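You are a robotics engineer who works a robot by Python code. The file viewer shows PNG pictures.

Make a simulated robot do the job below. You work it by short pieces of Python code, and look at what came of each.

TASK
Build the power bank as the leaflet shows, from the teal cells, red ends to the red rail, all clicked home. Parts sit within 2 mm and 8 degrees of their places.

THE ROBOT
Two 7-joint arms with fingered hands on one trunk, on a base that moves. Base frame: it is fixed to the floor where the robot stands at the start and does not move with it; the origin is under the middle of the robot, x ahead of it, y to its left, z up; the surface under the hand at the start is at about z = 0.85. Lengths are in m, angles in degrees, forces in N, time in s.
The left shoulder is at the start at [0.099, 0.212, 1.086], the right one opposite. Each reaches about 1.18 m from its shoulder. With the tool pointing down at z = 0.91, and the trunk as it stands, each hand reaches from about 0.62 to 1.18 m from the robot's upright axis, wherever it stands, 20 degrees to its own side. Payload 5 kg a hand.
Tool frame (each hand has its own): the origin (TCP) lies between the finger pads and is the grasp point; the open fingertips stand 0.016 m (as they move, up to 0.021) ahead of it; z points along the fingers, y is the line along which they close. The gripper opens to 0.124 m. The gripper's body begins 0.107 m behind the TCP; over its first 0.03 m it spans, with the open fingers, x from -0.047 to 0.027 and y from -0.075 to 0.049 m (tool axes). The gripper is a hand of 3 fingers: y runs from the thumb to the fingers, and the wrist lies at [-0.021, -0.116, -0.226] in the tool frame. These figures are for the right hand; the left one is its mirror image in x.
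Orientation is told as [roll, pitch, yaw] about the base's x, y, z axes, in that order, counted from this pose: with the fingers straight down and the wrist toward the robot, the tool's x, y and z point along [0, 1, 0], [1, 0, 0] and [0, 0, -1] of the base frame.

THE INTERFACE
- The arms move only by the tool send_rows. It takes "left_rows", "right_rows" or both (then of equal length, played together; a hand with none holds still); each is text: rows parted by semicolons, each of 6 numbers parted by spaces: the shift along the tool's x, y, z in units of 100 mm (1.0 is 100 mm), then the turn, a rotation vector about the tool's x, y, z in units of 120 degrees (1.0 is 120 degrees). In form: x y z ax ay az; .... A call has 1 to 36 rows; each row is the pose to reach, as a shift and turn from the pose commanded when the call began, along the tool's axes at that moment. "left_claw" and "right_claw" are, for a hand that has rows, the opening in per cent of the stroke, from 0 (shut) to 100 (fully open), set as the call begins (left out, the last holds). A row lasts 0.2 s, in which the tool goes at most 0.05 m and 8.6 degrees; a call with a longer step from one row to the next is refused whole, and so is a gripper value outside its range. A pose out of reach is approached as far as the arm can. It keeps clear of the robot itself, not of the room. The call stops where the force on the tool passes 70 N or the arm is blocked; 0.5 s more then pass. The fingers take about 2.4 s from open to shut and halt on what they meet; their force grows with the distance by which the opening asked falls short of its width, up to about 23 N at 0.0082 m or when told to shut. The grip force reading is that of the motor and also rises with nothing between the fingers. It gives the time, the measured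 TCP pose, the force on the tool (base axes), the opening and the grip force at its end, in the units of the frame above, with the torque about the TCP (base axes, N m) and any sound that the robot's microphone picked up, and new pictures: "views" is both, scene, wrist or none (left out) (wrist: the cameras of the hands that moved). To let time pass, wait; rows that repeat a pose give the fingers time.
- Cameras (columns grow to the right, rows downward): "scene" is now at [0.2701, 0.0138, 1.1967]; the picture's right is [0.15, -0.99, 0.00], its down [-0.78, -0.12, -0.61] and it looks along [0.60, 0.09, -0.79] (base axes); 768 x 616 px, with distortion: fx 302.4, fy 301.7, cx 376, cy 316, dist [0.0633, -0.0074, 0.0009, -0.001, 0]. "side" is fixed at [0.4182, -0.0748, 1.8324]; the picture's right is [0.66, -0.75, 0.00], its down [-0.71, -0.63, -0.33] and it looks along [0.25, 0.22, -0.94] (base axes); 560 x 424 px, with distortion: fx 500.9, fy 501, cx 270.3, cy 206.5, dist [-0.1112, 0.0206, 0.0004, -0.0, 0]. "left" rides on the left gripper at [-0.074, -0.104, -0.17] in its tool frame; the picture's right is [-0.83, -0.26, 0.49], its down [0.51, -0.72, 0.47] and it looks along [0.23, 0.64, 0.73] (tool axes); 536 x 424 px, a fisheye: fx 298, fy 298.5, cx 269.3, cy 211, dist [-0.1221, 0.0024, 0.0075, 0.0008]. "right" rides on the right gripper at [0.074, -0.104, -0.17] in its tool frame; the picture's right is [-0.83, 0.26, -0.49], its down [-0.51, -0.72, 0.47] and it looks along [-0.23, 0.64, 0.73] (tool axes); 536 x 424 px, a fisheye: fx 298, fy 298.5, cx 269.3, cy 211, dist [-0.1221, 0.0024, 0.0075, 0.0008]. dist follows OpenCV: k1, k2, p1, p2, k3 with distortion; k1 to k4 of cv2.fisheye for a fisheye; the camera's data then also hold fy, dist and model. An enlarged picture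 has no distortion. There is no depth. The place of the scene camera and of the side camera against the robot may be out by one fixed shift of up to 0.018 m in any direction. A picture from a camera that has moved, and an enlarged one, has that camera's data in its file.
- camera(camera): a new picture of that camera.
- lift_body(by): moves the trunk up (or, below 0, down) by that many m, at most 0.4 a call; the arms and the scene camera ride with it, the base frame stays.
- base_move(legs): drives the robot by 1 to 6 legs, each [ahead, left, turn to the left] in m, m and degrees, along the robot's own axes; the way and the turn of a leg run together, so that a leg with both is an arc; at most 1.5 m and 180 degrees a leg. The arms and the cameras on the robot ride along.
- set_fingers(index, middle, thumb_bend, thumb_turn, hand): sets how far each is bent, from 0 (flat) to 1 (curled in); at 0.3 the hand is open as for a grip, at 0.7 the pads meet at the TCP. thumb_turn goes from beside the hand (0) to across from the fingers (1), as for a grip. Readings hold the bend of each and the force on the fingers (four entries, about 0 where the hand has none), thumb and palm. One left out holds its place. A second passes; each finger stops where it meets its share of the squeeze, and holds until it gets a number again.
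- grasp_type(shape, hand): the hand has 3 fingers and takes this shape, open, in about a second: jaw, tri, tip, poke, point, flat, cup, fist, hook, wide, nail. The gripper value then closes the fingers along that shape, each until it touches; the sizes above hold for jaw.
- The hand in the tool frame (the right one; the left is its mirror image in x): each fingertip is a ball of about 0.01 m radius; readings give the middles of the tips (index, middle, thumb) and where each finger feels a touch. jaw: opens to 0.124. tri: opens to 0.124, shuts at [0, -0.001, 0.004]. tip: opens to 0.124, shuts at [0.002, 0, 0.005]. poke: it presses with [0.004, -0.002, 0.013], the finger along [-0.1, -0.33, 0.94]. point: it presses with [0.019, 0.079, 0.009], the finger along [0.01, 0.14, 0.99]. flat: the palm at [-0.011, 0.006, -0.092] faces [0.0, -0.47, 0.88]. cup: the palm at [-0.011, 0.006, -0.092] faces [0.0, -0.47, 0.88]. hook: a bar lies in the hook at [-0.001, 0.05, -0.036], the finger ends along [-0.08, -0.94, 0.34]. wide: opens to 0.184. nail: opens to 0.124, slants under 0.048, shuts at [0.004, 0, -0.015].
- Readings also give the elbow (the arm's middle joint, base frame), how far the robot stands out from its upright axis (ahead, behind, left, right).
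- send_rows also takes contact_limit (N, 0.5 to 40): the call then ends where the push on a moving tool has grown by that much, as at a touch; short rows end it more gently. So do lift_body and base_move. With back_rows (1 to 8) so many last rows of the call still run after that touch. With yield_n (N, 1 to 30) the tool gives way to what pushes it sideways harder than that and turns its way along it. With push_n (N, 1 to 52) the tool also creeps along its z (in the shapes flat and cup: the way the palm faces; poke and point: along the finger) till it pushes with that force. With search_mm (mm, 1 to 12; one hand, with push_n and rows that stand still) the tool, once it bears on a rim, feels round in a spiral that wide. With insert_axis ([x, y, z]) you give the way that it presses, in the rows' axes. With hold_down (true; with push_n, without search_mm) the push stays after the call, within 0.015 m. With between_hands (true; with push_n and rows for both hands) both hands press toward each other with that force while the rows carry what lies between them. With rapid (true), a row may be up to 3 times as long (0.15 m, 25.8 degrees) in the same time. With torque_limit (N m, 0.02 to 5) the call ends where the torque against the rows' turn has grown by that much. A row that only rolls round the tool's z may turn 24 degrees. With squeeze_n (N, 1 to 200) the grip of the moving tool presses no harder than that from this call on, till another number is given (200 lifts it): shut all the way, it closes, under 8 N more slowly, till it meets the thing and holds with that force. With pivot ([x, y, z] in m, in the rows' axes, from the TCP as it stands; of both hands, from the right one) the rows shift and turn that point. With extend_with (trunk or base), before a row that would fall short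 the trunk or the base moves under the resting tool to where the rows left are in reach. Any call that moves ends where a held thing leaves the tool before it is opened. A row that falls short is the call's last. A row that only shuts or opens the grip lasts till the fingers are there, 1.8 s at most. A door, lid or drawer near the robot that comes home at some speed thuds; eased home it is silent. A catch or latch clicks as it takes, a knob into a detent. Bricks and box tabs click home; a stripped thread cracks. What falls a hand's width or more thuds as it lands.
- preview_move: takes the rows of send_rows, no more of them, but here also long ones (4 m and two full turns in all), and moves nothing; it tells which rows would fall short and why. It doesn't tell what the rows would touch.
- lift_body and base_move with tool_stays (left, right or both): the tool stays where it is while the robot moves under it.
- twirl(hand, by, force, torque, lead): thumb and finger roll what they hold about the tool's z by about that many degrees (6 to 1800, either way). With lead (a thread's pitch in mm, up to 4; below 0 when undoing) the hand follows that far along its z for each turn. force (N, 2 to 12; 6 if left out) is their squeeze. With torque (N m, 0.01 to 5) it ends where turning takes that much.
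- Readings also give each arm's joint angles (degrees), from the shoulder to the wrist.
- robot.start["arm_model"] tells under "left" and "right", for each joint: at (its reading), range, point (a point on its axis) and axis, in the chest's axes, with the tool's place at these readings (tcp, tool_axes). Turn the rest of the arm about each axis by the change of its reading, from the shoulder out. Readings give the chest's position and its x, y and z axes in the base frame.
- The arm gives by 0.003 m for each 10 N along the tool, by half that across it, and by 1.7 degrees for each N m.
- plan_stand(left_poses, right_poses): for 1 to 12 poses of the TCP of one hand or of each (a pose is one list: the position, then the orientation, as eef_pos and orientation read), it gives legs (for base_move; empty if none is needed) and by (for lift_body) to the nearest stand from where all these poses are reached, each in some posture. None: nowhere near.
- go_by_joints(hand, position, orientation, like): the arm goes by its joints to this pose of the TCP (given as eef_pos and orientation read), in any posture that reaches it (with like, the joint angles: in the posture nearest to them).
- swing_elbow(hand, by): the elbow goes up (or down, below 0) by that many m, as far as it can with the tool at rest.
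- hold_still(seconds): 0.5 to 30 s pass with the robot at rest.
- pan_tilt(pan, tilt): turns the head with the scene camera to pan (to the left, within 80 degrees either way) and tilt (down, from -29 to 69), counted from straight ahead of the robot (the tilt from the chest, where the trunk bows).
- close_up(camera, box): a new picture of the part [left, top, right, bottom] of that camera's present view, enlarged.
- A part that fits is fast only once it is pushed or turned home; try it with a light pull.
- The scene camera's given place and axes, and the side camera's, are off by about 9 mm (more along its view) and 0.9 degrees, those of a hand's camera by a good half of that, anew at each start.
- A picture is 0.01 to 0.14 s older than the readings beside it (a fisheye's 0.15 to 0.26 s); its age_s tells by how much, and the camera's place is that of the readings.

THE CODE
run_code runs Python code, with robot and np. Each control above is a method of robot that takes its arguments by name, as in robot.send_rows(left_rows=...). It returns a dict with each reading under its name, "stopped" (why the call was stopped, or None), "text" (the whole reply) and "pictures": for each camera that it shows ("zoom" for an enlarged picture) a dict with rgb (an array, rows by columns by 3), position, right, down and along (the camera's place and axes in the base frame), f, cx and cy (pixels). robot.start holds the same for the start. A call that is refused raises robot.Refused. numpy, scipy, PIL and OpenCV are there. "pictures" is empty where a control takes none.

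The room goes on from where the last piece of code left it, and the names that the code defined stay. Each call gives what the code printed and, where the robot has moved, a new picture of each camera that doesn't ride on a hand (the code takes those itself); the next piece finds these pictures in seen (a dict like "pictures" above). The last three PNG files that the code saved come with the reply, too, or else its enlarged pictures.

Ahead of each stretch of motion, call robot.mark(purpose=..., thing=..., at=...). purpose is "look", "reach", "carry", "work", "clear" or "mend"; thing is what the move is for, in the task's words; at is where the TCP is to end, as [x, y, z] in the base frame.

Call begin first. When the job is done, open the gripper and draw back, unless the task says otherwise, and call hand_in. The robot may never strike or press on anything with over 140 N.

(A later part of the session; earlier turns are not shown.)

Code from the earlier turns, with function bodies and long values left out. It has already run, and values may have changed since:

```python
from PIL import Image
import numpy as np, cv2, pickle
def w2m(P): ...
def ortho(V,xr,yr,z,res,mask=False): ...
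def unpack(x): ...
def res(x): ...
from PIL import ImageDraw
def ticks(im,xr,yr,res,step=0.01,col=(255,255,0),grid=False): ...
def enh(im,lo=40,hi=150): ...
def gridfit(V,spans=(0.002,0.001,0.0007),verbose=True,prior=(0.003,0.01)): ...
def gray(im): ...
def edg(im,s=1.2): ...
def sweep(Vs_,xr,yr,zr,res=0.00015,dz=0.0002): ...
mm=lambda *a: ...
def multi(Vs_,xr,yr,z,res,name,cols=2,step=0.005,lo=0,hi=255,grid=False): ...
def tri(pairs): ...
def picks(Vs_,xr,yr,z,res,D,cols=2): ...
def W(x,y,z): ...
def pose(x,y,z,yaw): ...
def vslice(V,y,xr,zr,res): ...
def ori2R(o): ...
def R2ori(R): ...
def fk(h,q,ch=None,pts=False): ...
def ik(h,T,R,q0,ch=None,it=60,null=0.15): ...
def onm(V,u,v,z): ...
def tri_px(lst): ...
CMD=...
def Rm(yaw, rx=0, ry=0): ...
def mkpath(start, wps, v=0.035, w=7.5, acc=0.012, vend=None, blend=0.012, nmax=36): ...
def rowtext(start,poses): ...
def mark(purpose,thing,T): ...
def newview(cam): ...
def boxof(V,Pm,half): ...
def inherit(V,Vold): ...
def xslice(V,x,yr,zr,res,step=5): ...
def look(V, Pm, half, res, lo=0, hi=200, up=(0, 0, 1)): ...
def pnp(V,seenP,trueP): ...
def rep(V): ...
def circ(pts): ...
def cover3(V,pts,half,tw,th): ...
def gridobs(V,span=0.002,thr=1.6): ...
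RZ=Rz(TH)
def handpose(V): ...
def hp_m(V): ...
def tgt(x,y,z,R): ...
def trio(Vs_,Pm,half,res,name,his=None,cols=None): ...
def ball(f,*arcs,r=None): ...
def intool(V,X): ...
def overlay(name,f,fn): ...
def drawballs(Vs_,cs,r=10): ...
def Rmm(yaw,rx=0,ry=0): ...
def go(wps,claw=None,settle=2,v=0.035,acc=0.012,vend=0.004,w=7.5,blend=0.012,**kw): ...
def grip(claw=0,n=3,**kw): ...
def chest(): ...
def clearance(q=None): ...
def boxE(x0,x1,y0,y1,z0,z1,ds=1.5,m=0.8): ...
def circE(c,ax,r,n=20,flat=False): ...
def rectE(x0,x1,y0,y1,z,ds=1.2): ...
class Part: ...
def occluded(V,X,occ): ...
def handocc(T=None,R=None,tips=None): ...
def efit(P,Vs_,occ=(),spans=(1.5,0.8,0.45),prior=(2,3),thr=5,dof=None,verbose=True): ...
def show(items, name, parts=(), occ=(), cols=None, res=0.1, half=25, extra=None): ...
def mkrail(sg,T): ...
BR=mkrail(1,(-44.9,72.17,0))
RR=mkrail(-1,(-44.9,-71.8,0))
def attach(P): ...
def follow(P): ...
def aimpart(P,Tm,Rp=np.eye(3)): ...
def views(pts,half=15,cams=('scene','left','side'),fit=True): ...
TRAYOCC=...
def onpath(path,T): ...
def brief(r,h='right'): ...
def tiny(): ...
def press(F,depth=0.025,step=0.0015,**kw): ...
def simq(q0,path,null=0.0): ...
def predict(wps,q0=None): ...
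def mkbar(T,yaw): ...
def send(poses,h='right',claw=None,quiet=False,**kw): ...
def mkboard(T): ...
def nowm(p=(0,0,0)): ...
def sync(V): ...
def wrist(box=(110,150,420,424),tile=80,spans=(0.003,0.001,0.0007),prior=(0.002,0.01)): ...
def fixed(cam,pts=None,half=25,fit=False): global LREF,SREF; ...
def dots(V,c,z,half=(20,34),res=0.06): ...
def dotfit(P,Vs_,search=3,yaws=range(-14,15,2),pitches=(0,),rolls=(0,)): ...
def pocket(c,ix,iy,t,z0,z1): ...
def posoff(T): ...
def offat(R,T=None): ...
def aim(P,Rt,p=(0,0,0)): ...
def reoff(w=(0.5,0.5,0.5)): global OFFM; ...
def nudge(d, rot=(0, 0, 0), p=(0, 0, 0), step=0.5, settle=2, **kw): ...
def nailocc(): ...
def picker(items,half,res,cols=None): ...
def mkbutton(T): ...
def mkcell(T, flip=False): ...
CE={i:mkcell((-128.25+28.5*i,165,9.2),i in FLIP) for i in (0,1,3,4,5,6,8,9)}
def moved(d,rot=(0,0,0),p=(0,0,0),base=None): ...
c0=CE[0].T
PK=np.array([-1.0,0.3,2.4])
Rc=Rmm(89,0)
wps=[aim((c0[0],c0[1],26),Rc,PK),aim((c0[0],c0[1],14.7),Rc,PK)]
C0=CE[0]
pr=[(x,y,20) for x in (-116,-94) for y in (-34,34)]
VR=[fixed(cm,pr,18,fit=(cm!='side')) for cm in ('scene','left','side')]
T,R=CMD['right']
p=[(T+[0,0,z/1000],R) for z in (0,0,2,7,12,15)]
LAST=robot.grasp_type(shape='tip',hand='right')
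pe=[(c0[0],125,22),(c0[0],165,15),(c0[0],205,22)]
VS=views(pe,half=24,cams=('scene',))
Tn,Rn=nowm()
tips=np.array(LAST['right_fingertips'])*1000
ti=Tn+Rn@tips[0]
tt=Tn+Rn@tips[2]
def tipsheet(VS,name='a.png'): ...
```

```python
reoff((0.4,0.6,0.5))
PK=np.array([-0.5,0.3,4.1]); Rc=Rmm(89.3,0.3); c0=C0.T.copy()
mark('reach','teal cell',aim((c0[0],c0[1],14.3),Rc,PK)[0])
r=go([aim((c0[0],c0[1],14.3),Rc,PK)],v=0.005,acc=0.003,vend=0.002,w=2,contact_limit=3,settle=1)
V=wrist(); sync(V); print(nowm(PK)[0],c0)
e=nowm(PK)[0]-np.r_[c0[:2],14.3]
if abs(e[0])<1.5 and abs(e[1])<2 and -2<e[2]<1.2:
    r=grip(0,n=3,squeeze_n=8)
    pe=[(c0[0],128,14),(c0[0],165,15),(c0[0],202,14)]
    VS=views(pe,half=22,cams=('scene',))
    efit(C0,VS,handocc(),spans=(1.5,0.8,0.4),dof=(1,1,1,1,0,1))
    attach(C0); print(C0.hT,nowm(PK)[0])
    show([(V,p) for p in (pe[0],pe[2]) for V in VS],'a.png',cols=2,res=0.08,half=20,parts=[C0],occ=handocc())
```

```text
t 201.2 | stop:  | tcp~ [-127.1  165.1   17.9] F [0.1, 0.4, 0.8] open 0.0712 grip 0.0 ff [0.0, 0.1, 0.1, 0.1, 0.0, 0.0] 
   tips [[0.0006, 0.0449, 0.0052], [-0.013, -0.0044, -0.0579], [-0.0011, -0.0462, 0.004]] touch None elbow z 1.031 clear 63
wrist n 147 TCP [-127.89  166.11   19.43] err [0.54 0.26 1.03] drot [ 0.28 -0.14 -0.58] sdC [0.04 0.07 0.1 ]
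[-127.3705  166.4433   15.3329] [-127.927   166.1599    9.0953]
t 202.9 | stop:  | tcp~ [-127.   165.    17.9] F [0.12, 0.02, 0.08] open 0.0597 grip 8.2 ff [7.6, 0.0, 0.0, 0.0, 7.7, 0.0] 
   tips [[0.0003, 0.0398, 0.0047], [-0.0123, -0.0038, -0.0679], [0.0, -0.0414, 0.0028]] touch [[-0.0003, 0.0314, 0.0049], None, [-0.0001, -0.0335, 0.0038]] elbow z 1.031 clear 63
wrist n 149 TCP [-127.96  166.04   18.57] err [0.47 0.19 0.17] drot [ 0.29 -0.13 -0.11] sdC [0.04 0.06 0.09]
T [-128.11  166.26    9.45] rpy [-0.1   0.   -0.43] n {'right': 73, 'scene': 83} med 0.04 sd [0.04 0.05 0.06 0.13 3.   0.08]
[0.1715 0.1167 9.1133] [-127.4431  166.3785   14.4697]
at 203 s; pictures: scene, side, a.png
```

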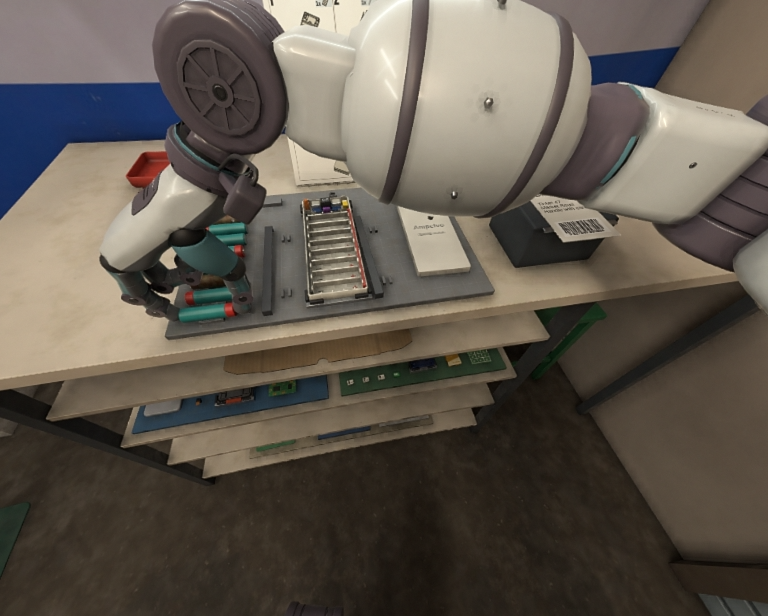

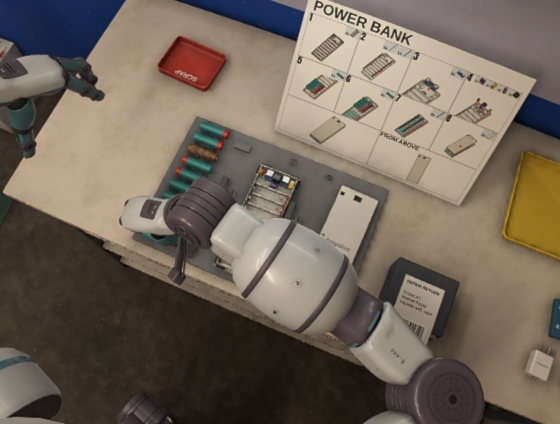

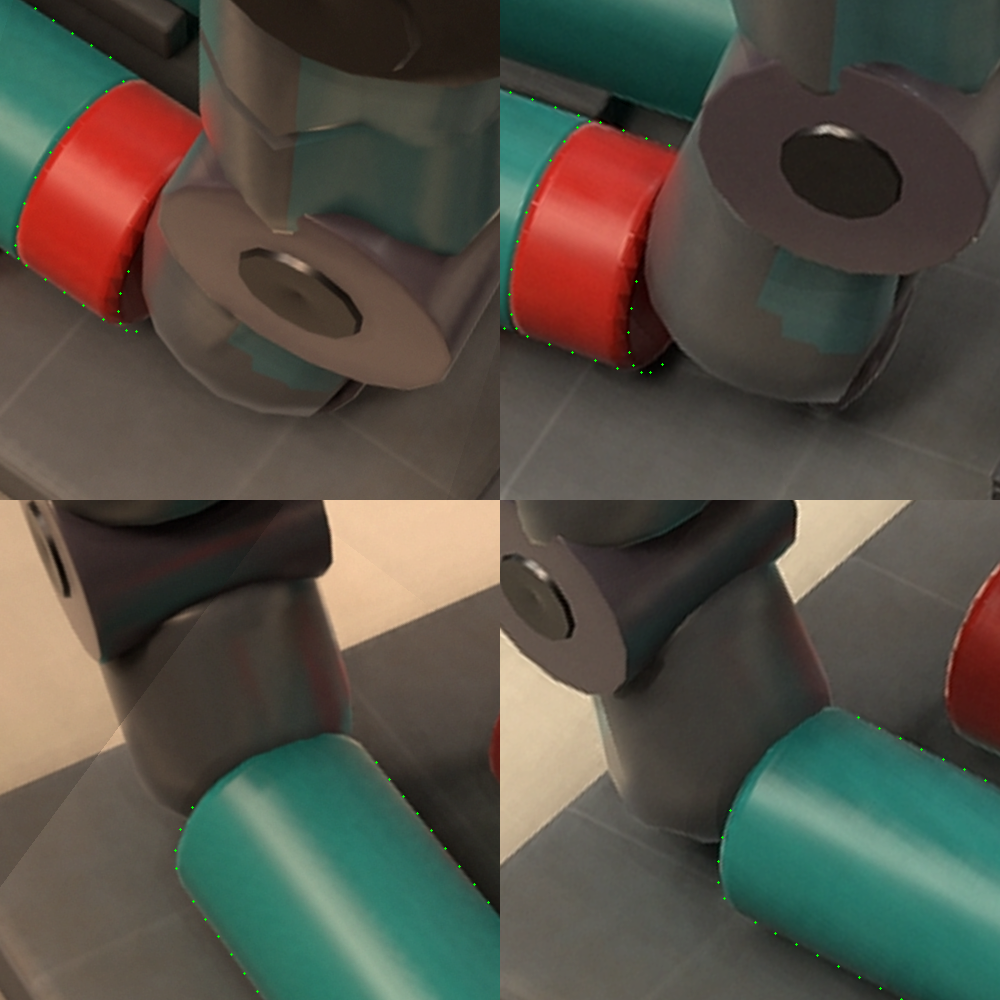

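```python
print(BR.pose(),RR.pose())
reoff((0.3,0.3,0.3))
T,R=CMD['right']
SX=[-116.35+22.2*k for k in range(8)]
tg=aimpart(C0,(SX[0],-0.1,35.5))
wps=[(T+[0,0,0.02],R),aimpart(C0,(SX[0]-3,120,42)),aimpart(C0,(SX[0],6,46)),aimpart(C0,(SX[0],-0.1,40)),tg]
predict(wps)
mark('carry','teal cell',aimpart(C0,(SX[0],-0.1,29.4))[0])
r=go(wps,v=0.03,acc=0.008,blend=0.008)
pe=[(SX[0],-34,28),(SX[0],0,33),(SX[0],34,28)]
VS=views(pe,half=24)
follow(C0); print(C0.pose())
efit(C0,VS,handocc(),spans=(1.2,0.7,0.4),dof=(1,1,1,1,0,1))
attach(C0); print(C0.hT)
show([(V,p) for p in (pe[2],pe[0]) for V in VS],'a.png',cols=4,res=0.1,half=19,parts=[C0],occ=handocc())
```

```text
T [-40.37  35.28   7.73] rpy [-0.58 -0.01 -0.  ] T [-39.85 -35.67   7.98] rpy [-1.16  0.   -0.03]
pred q [117.  29. -74. 115. 103. -69. -25.] elbow z 1.035 min clear 73 min margin 29 err 0.0000
t 205.8 | stop:  | tcp~ [-116.7   -2.6   43.8] F [-0.18, -0.12, -0.18] open 0.0597 grip 7.7 ff [7.5, 0.0, 0.0, 0.1, 7.6, 0.0] 
   tips [[0.0003, 0.0398, 0.0047], [-0.0137, -0.0028, -0.0707], [0.0003, -0.0416, 0.0029]] touch [[-0.0001, 0.0321, 0.0052], None, [-0.0003, -0.0322, 0.0031]] elbow z 1.0296 clear 73
wrist n 250 TCP [-116.15   -1.5    43.81] err [ 0.05 -1.18 -0.8 ] drot [ 0.2  -0.16 -0.42] sdC [0.03 0.05 0.04]
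T [-116.27   -1.24   34.7 ] rpy [ 0.2  -0.16 -0.42]
T [-116.02   -1.14   34.17] rpy [-0.03 -0.16 -0.55] n {'right': 70, 'scene': 78, 'left': 13, 'side': 24} med 0.08 sd [0.04 0.05 0.05 0.12 3.   0.09]
[-0.0778  0.2155  9.6428]
at 206 s; pictures: scene, side, a.png
```

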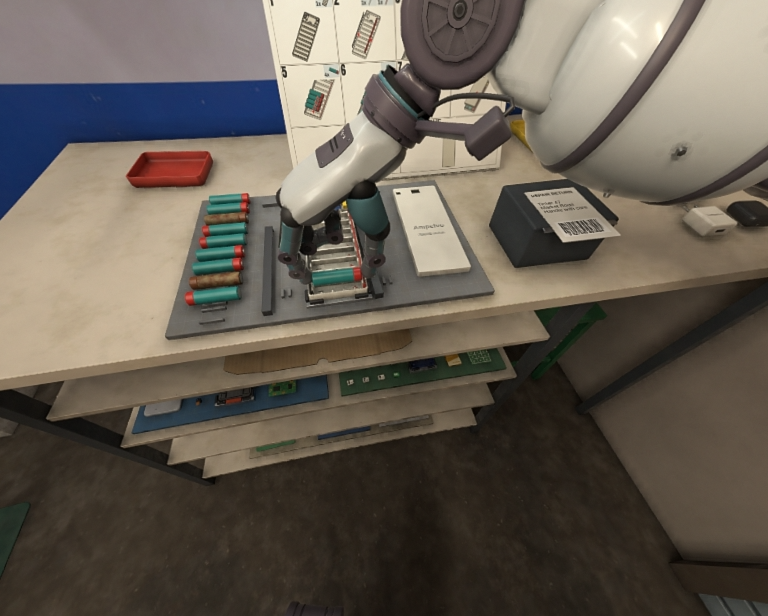

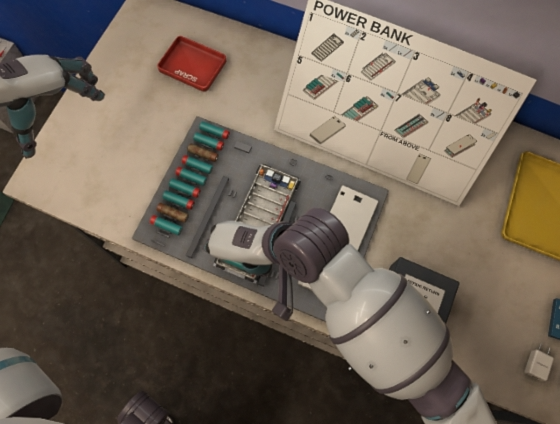

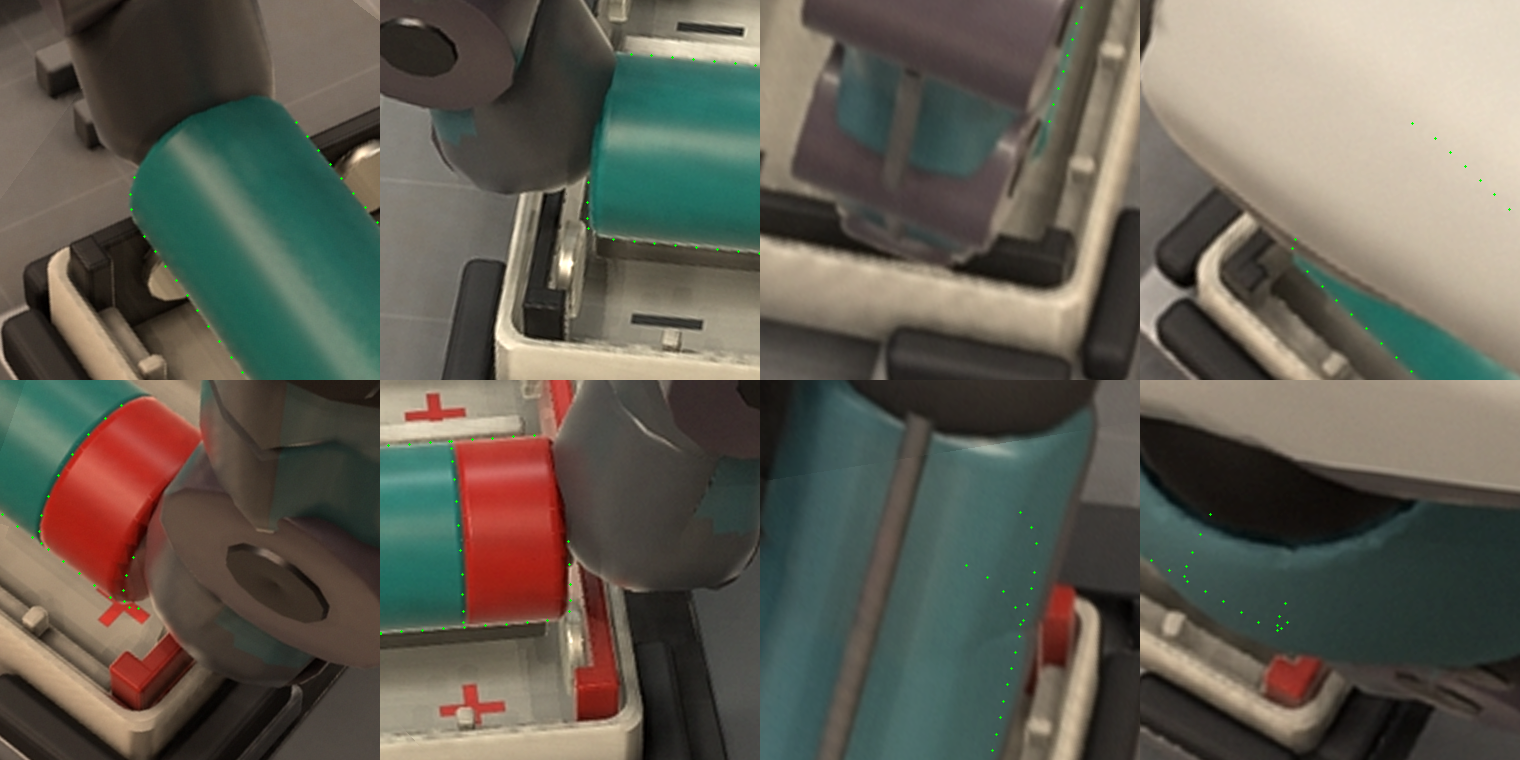

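```python
T,R=CMD['right']; d=RZ@np.array([-0.2,0.8,0])/1000
p=[(T+d+[0,0,-0.0012*k],R) for k in range(1,9)]
r=send(p,contact_limit=2.5)
VS=views(pe,half=24,cams=('scene',))
follow(C0); print(C0.pose())
efit(C0,VS,handocc()+list(TRAYOCC),spans=(1.2,0.7,0.4),dof=(1,1,1,1,0,1))
attach(C0); print(C0.hT)
show([(V,p) for p in (pe[2],pe[0]) for V in VS],'a.png',cols=2,res=0.08,half=20,parts=[C0],occ=handocc())
```

```text
t 208.1 | stop: stopped in row 8 (right hand): the force on the tool changed by as much as was asked; the commanded pose now lies on the row's line, as far along as t | tcp~ [-116.7   -1.    36. ] F [-0.2, 0.0, 1.0] open 0.0595 grip 8.2 ff [8.2, 0.0, 0.1, 0.0, 8.9, 0.0] 
   tips [[0.0003, 0.0398, 0.0047], [-0.0137, -0.0028, -0.0707], [-0.0002, -0.0409, 0.0029]] touch [[-0.0003, 0.0322, 0.0049], None, [-0.0013, -0.0338, 0.005]] elbow z 1.0281 clear 67
wrist n 234 TCP [-116.57   -0.19   36.13] err [-0.17 -0.66  0.13] drot [ 0.1  -0.18 -0.44] sdC [0.03 0.05 0.04]
T [-116.44    0.16   26.49] rpy [-0.13 -0.18 -0.57]
T [-116.1     0.17   27.06] rpy [ 0.26 -0.18  0.62] n {'right': 69, 'scene': 79} med 0.04 sd [0.03 0.03 0.05 0.12 3.   0.08]
[-0.4154  0.2368  9.0686]
at 208 s; pictures: scene, side, a.png
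```

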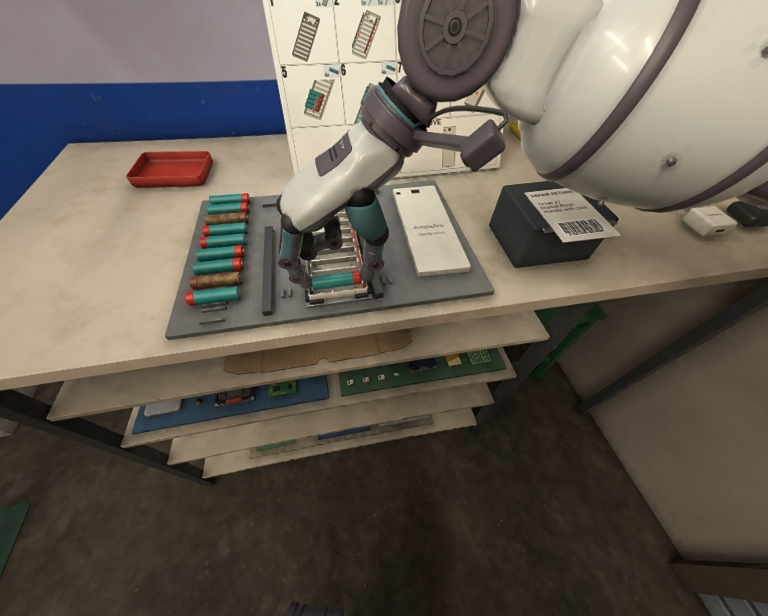

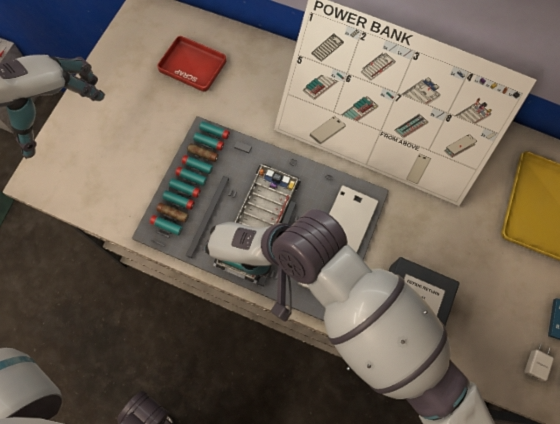

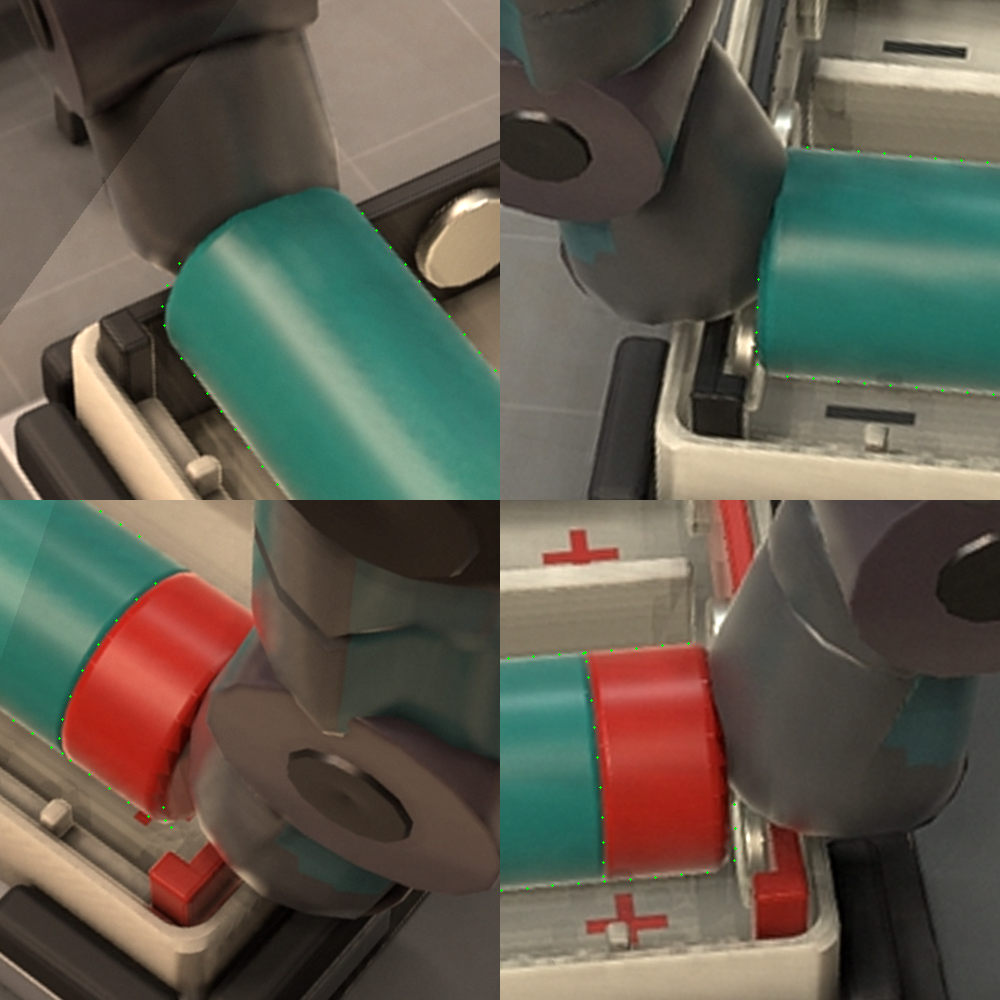

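```python
reoff((0.2,0.2,0.7))
T,R=CMD['right']
PTH=np.array([-1.0,-47.5,15.6]); Rc=Rmm(89.7,0.3)
over=aim((SX[0],0,32),Rc,PTH)
mark('work','teal cell',aim((SX[0],0,26.4),Rc,PTH)[0])
wps=[(T+[0,0,0.013],R),aim((SX[0],-4,34),Rc,PTH),over]
p=[(T,R),(T+[0,0,0.0005],R)]+mkpath((T+[0,0,0.0005],R),wps,v=0.018,acc=0.008,vend=0.004,blend=0.005); p+=[p[-1]]*2
r=send(p,claw=57)
pe=[(SX[0],-28,22),(SX[0],0,26),(SX[0],28,22)]
VS=views(pe,half=24)
C0.T=np.array([SX[0],0,18.2]); C0.R=np.eye(3)
RAILOCC=[(-128.5,48,33.3,37.5,8,23.8),(-128.5,48,-37.8,-33.7,8,24)]
efit(C0,VS,handocc()+list(TRAYOCC)+RAILOCC,spans=(1.5,0.8,0.4),dof=(1,1,1,1,0,1))
print(nowm(PTH)[0])
show([(V,pe[1]) for V in VS],'a.png',cols=2,res=0.14,half=(45,30),parts=[C0],occ=handocc())
```

```text
t 211.1 | stop:  | tcp~ [-117.3   45.7   48.4] F [0.19, -0.87, 1.78] open 0.0705 grip 0.0 ff [0.1, 0.0, 0.0, 0.1, 1.9, 0.0] 
   tips [[0.0003, 0.045, 0.0052], [-0.0125, -0.0043, -0.0577], [0.0004, -0.047, 0.0025]] touch [None, None, [0.0012, -0.0535, 0.015]] elbow z 1.0339 clear 73
wrist n 172 TCP [-117.     46.04   48.56] err [ 0.1  -1.39  0.72] drot [ 0.31 -0.23 -0.43] sdC [0.04 0.07 0.06]
T [-117.13    0.3    19.36] rpy [-2.84 -0.02 -0.78] n {'right': 36, 'scene': 44, 'left': 27, 'side': 40} med 0.12 sd [0.04 0.04 0.1  0.25 3.   0.11]
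[-116.5393   -1.3018   32.4629]
at 211 s; pictures: scene, side, a.png
```

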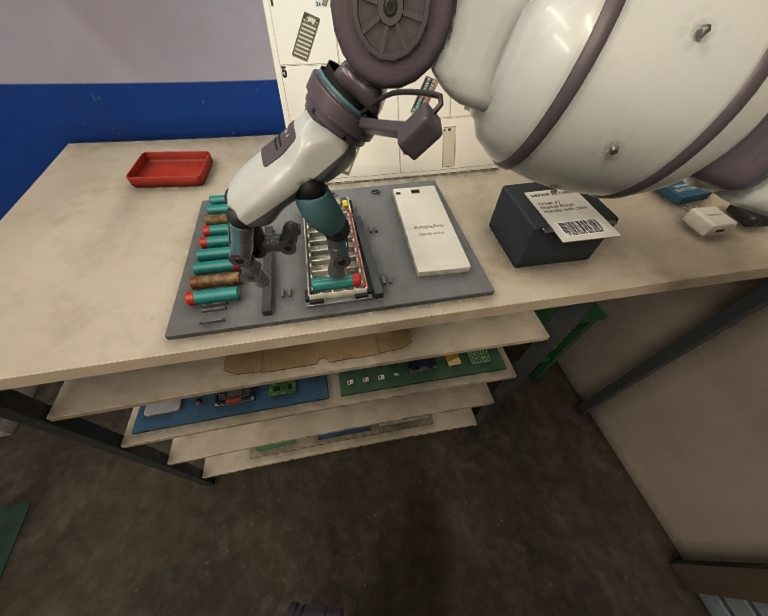

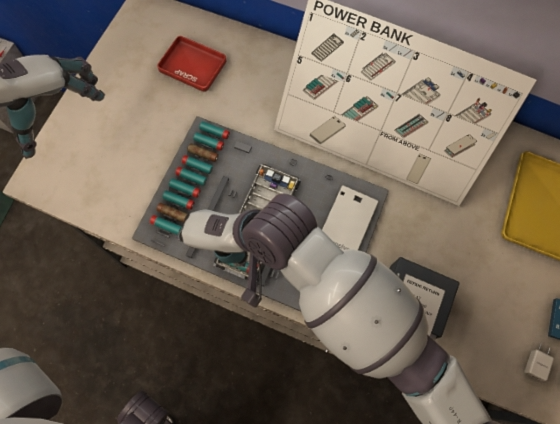

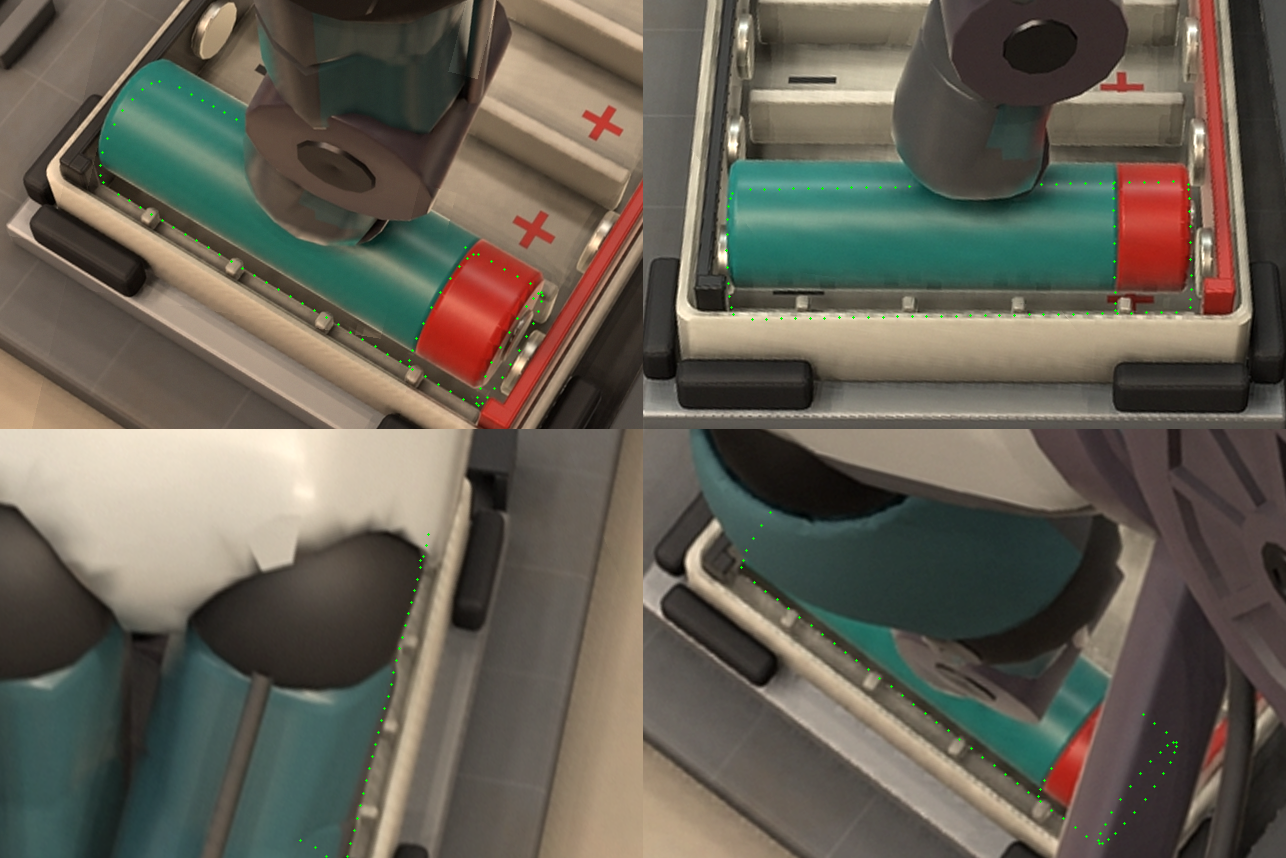

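```python
C0.T=np.array([SX[0],0,23.8]); C0.R=np.eye(3)
efit(C0,VS[:2],handocc()+list(TRAYOCC)+RAILOCC,spans=(1.5,0.8,0.4),dof=(1,1,1,1,0,1))
r=press(18,depth=0.022,step=0.002)
VS=views(pe,half=24,cams=('scene',))
C0.T=np.array([SX[0],0,nowm(PTH)[0][2]-8.7]); C0.R=np.eye(3)
efit(C0,VS,handocc()+list(TRAYOCC)+RAILOCC,spans=(1.5,0.8,0.4),dof=(1,1,1,1,0,1))
print(nowm(PTH)[0])
show([(V,pe[1]) for V in VS],'a.png',cols=2,res=0.14,half=(45,30),parts=[C0],occ=handocc())
```

```text
T [-116.4     0.38   23.69] rpy [-0.22 -0.   -0.28] n {'right': 77, 'scene': 78} med 0.07 sd [0.04 0.02 0.07 0.13 3.   0.09]
t 213.6 | stop: stopped in row 10 (right hand): the force on the tool changed by as much as was asked; the commanded pose now lies on the row's line, as far along as  | tcp~ [-116.1   46.3   41.1] F [0.5, 1.8, 4.4] open 0.0694 grip 0.1 ff [0.1, 0.0, 0.0, 0.0, 5.2, 0.1] 
   tips [[0.0003, 0.045, 0.0052], [-0.0125, -0.0043, -0.0577], [0.0001, -0.0436, 0.004]] touch [None, None, [0.0007, -0.0494, 0.0159]] elbow z 1.0353 clear 71
   >> ['heard: snap']
wrist n 168 TCP [-116.02   46.56   41.02] err [ 1.08 -0.87 -0.08] drot [-1.33 -0.54 -0.6 ] sdC [0.04 0.07 0.05]
T [-116.58    1.44   16.93] rpy [-0.02  0.   -0.14] n {'right': 35, 'scene': 40} med 0.04 sd [0.07 0.03 0.09 0.17 3.   0.13]
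[-115.6236   -1.2245   26.2815]
at 214 s; pictures: scene, side, a.png
```

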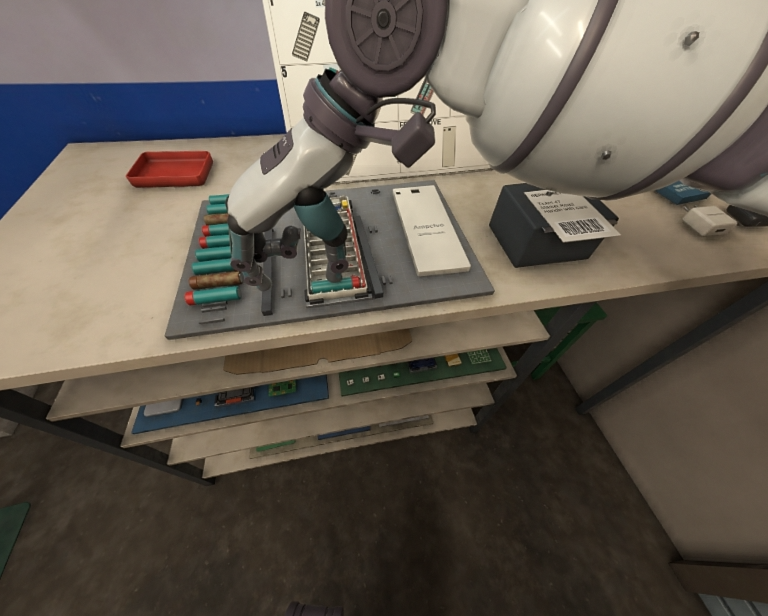

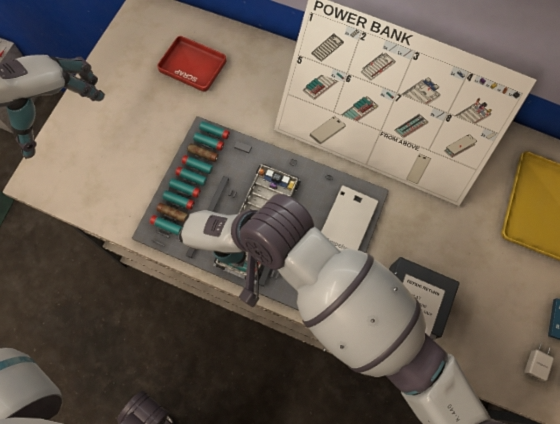

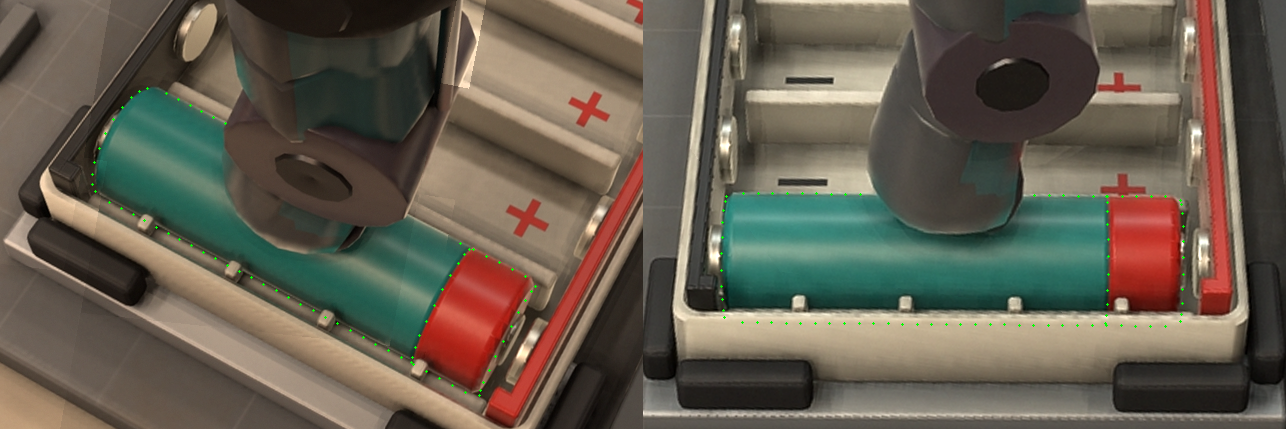

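```python
def tocell(i,first,yb=0.0,claw=58,z=20.5):
    c=CE[i].T; Rc=Rmm(89.5,0.3)
    wps=list(first)+[aim((c[0],c[1]+yb-6,44),Rc,PK),aim((c[0],c[1]+yb,36),Rc,PK),aim((c[0],c[1]+yb,z),Rc,PK)]
    return wps
T,R=CMD['right']
PK=np.array([0.0,0.2,4.1])
wps=tocell(3,[(T+[0,0,0.014],R)],z=30)
predict(wps)
mark('reach','teal cell',aim((CE[3].T[0],CE[3].T[1],14.3),Rmm(89.5,0.3),PK)[0])
r=go(wps,claw=58,v=0.03,acc=0.01,blend=0.008)
c=CE[3].T
VS=views([(c[0],130,14),(c[0],165,14),(c[0],200,14)]+pe,half=24,cams=('scene','side'))
print(nowm(PK)[0],c)
efit(CE[3],VS[:2],handocc(),spans=(1.2,0.7,0.4),dof=(1,1,0,0,0,1))
efit(C0,VS[1:],list(TRAYOCC)+RAILOCC,spans=(1.0,0.6,0.4),dof=(1,1,1,1,0,1))
show([(V,(SX[0],0,20)) for V in VS[1:]],'a.png',cols=1,res=0.08,half=(46,25),parts=[C0],occ=list(TRAYOCC))
```

```text
pred q [120.   8. -78.  97.  98. -66. -21.] elbow z 1.044 min clear 67 min margin 30 err 0.0000
t 216.2 | stop:  | tcp~ [-42.5 163.6  33.2] F [-0.06, 0.27, 0.07] open 0.0716 grip 0.1 ff [0.0, 0.1, 0.0, 0.1, 0.1, 0.1] 
   tips [[0.0003, 0.045, 0.0052], [-0.0125, -0.0043, -0.0577], [0.0, -0.0473, 0.0043]] touch None elbow z 1.0374 clear 61
wrist n 197 TCP [-41.59 164.21  33.31] err [ 0.87 -0.9  -0.79] drot [ 0.04 -0.18 -0.05] sdC [0.06 0.11 0.06]
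[-41.574  164.4307  29.2138] [-42.4589 165.32     9.1264]
T [-42.32 165.34   9.13] rpy [0.   0.   0.45] n {'right': 92, 'scene': 98} med 0.09 sd [0.02 0.03 2.   3.   3.   0.06]
T [-116.38    1.88   16.94] rpy [ 0.9  -0.01  0.78] n {'scene': 51, 'side': 90} med 0.12 sd [0.04 0.03 0.05 0.15 3.   0.11]
at 216 s; pictures: scene, side, a.png
```

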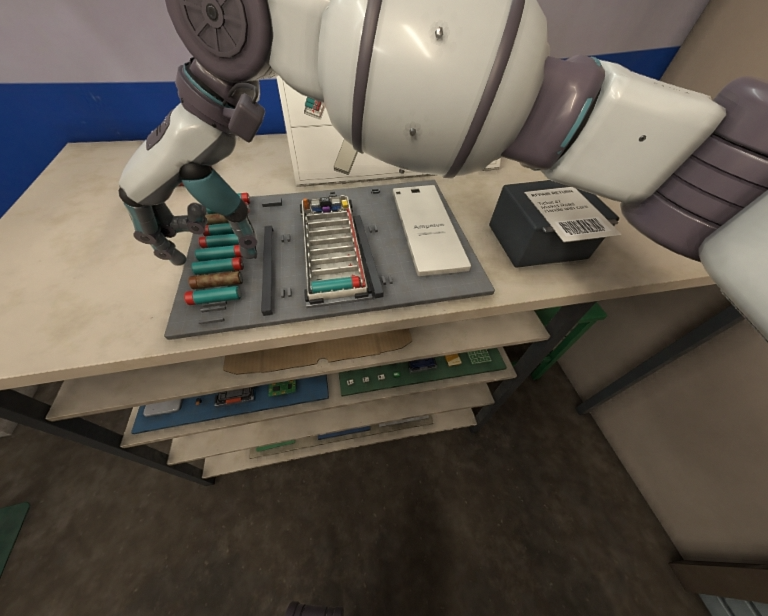

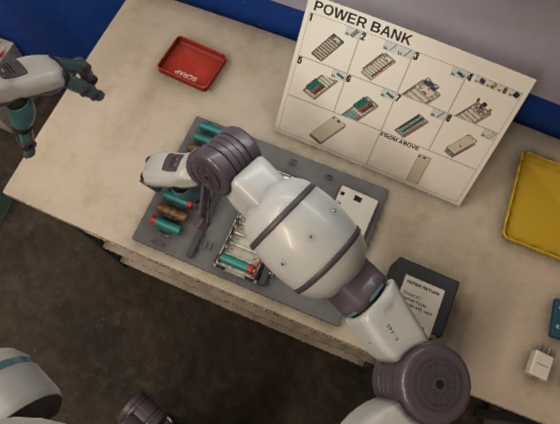

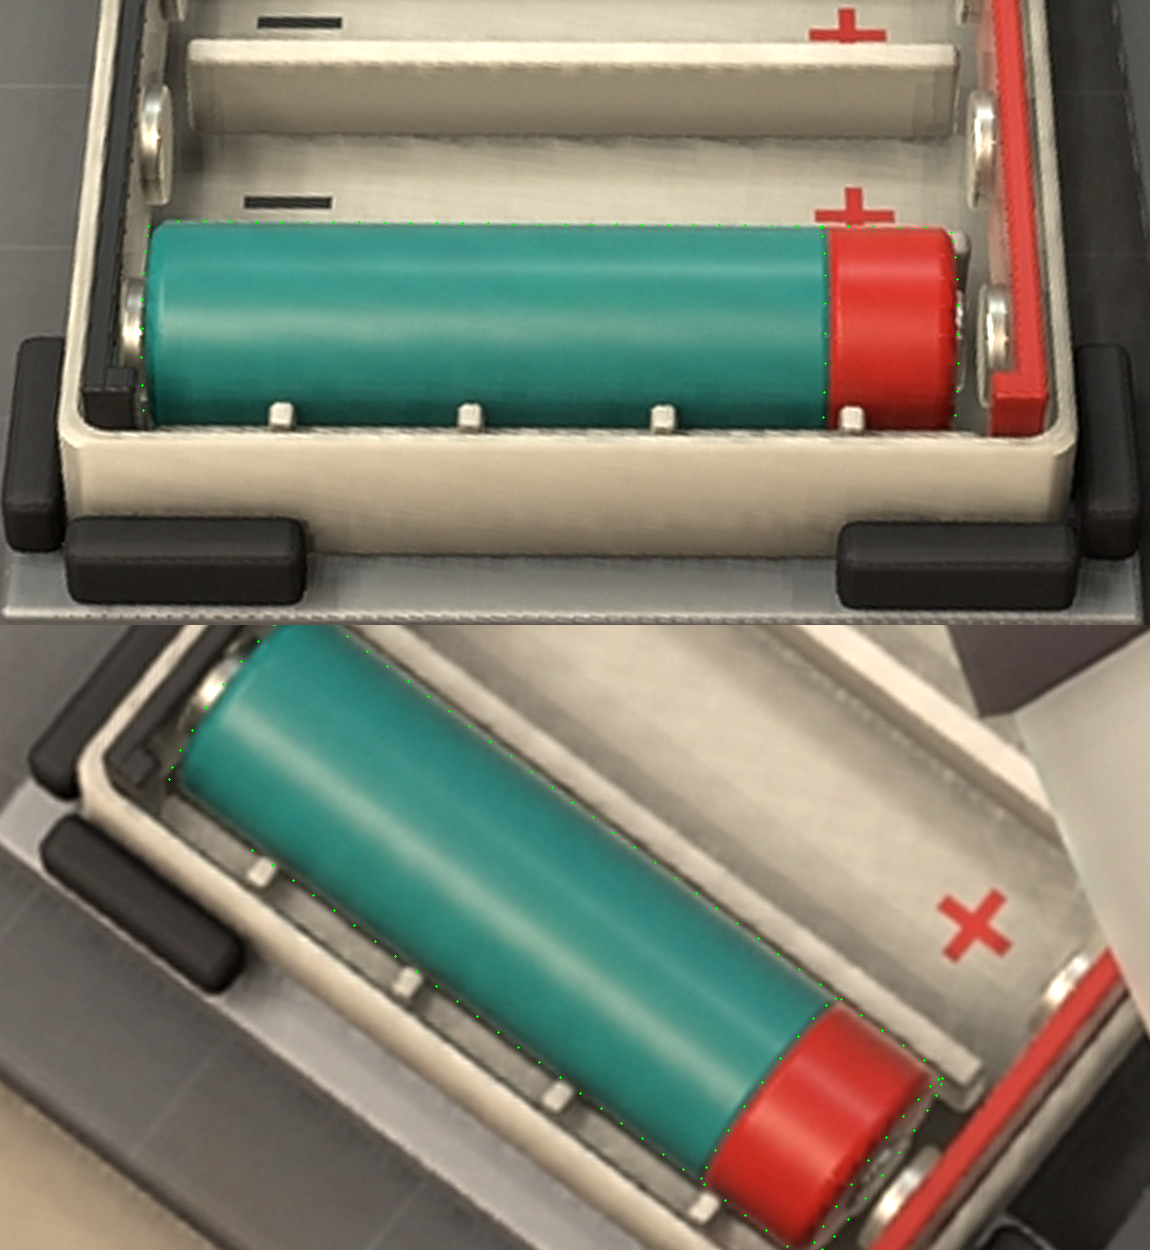

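```python
def pickcell(i,yb=0.0):
    P=CE[i]; c=P.T.copy()
    e=nowm(PK)[0]-np.r_[c[0],c[1]+yb,14.2]
    T,R=CMD['right']; d=-e*np.array([0.7,0.7,1.0]); d[2]-=0.3
    mid=(T+RZ@np.array([d[0],d[1],-4])/1000,R); end=(T+RZ@d/1000,R)
    r=go([mid,end],v=0.005,acc=0.004,vend=0.002,blend=0.003,contact_limit=3,settle=1)
    V=wrist(); sync(V); e=nowm(PK)[0]-np.r_[c[:2],14.2]; print('grip error',e.round(2))
    if r['stopped'] or abs(e[0])>2 or abs(e[1])>2.3 or not -2.5<e[2]<1.3: print('CHECK'); return False
    r=grip(0,n=3,squeeze_n=8)
    pe=[(c[0],128,14),(c[0],165,15),(c[0],202,14)]
    VS=views(pe,half=22,cams=('scene',))
    efit(P,VS,handocc(),spans=(1.5,0.8,0.4),dof=(1,1,1,1,0,1)); attach(P); print('in hand',P.hT.round(2))
    show([(V,p) for p in (pe[0],pe[2]) for V in VS],'b.png',cols=4,res=0.12,half=20,parts=[P],occ=handocc())
    t=LAST['right_touch']; ok=t is not None and t[0] is not None and t[2] is not None and 0.056<LAST['right_opening']<0.064 and 7<P.hT[2]<10.8
    return ok
YC=0.3
def measure_over(i,k,name='a.png',cams=('scene',)):
    P=CE[i]; pe=[(SX[k],-34,28),(SX[k],0,33),(SX[k],34,28)]
    VS=views(pe,half=24,cams=cams); follow(P); print('by hand',P.pose())
    efit(P,VS,handocc()+list(TRAYOCC),spans=(1.2,0.7,0.4),dof=(1,1,1,1,0,1)); attach(P); print(P.hT.round(2))
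    show([(V,pe[1]) for V in VS],name,cols=2,res=0.15,half=(52,32),parts=[P],occ=handocc()); return VS
def carrycell(i,k):
    P=CE[i]; T,R=CMD['right']; c=P.T.copy()
    def at(p,f=1): return aimpart(P,p)
    s=np.array([SX[k],YC,0]); u=(s-c)[:2]; u/=np.linalg.norm(u)
    wps=[(T+[0,0,0.022],R),at((c[0]+u[0]*25,c[1]+u[1]*25,44)),at((s[0]-u[0]*8,s[1]-u[1]*8,49)),at((s[0],s[1],42)),at((s[0],s[1],35.5))]
    predict(wps)
    mark('carry','teal cell',at((s[0],s[1],27.5))[0])
    return go(wps,v=0.03,acc=0.008,blend=0.008)
if pickcell(3):
    carrycell(3,1); VS=measure_over(3,1)
```

```text
t 217.6 | stop:  | tcp~ [-42.8 163.7  18.1] F [-0.3, 0.3, 0.5] open 0.0716 grip 0.1 ff [0.0, 0.0, 0.0, 0.0, 0.0, 0.0] 
   tips [[0.0003, 0.045, 0.0052], [-0.0125, -0.0043, -0.0577], [0.0, -0.0473, 0.0043]] touch None elbow z 1.0286 clear 53
wrist n 190 TCP [-42.64 165.24  18.57] err [ 0.34 -0.49 -0.22] drot [ 0.07 -0.16 -0.03] sdC [0.05 0.1  0.06]
grip error [-0.31  0.13  0.27]
t 219.3 | stop:  | tcp~ [-42.8 163.6  18.1] F [0.11, 0.03, 0.04] open 0.0601 grip 8.4 ff [7.3, 0.0, 0.1, 0.0, 7.4, 0.0] 
   tips [[-0.0002, 0.0393, 0.0052], [-0.0134, -0.0035, -0.0678], [0.0, -0.0423, 0.0033]] touch [[0.0004, 0.0318, 0.0047], None, [0.0, -0.033, 0.0034]] elbow z 1.0286 clear 53
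wrist n 187 TCP [-42.71 164.91  17.29] err [ 0.27 -0.82 -1.49] drot [ 0.09 -0.19 -0.04] sdC [0.06 0.11 0.06]
T [-42.5  164.97   9.48] rpy [ 0.04 -0.    0.63] n {'right': 73, 'scene': 87} med 0.05 sd [0.04 0.04 0.05 0.11 3.   0.09]
in hand [-0.19  0.01  7.81]
pred q [117.  28. -74. 112. 103. -70. -26.] elbow z 1.032 min clear 64 min margin 31 err 0.0000
t 222.2 | stop:  | tcp~ [-95.2  -0.8  43.1] F [0.0, -0.31, -0.56] open 0.06 grip 8.0 ff [7.7, 0.0, 0.0, 0.0, 7.7, 0.1] 
   tips [[-0.0002, 0.0393, 0.0052], [-0.0127, -0.0032, -0.0702], [-0.0001, -0.0403, 0.004]] touch [[0.0, 0.0315, 0.0048], None, [0.0001, -0.0337, 0.0037]] elbow z 1.0304 clear 66
wrist n 252 TCP [-95.69  -0.61  41.92] err [-1.33 -0.87 -1.39] drot [ 0.14 -0.17 -0.37] sdC [0.03 0.05 0.04]
by hand T [-95.45  -0.55  34.11] rpy [ 0.14 -0.17 -0.37]
T [-95.95  -0.04  34.09] rpy [ 0.87 -0.16 -0.69] n {'right': 69, 'scene': 80} med 0.05 sd [0.04 0.04 0.05 0.14 3.   0.1 ]
[0.32 0.5  7.83]
at 222 s; pictures: scene, side, b.png, a.png
```

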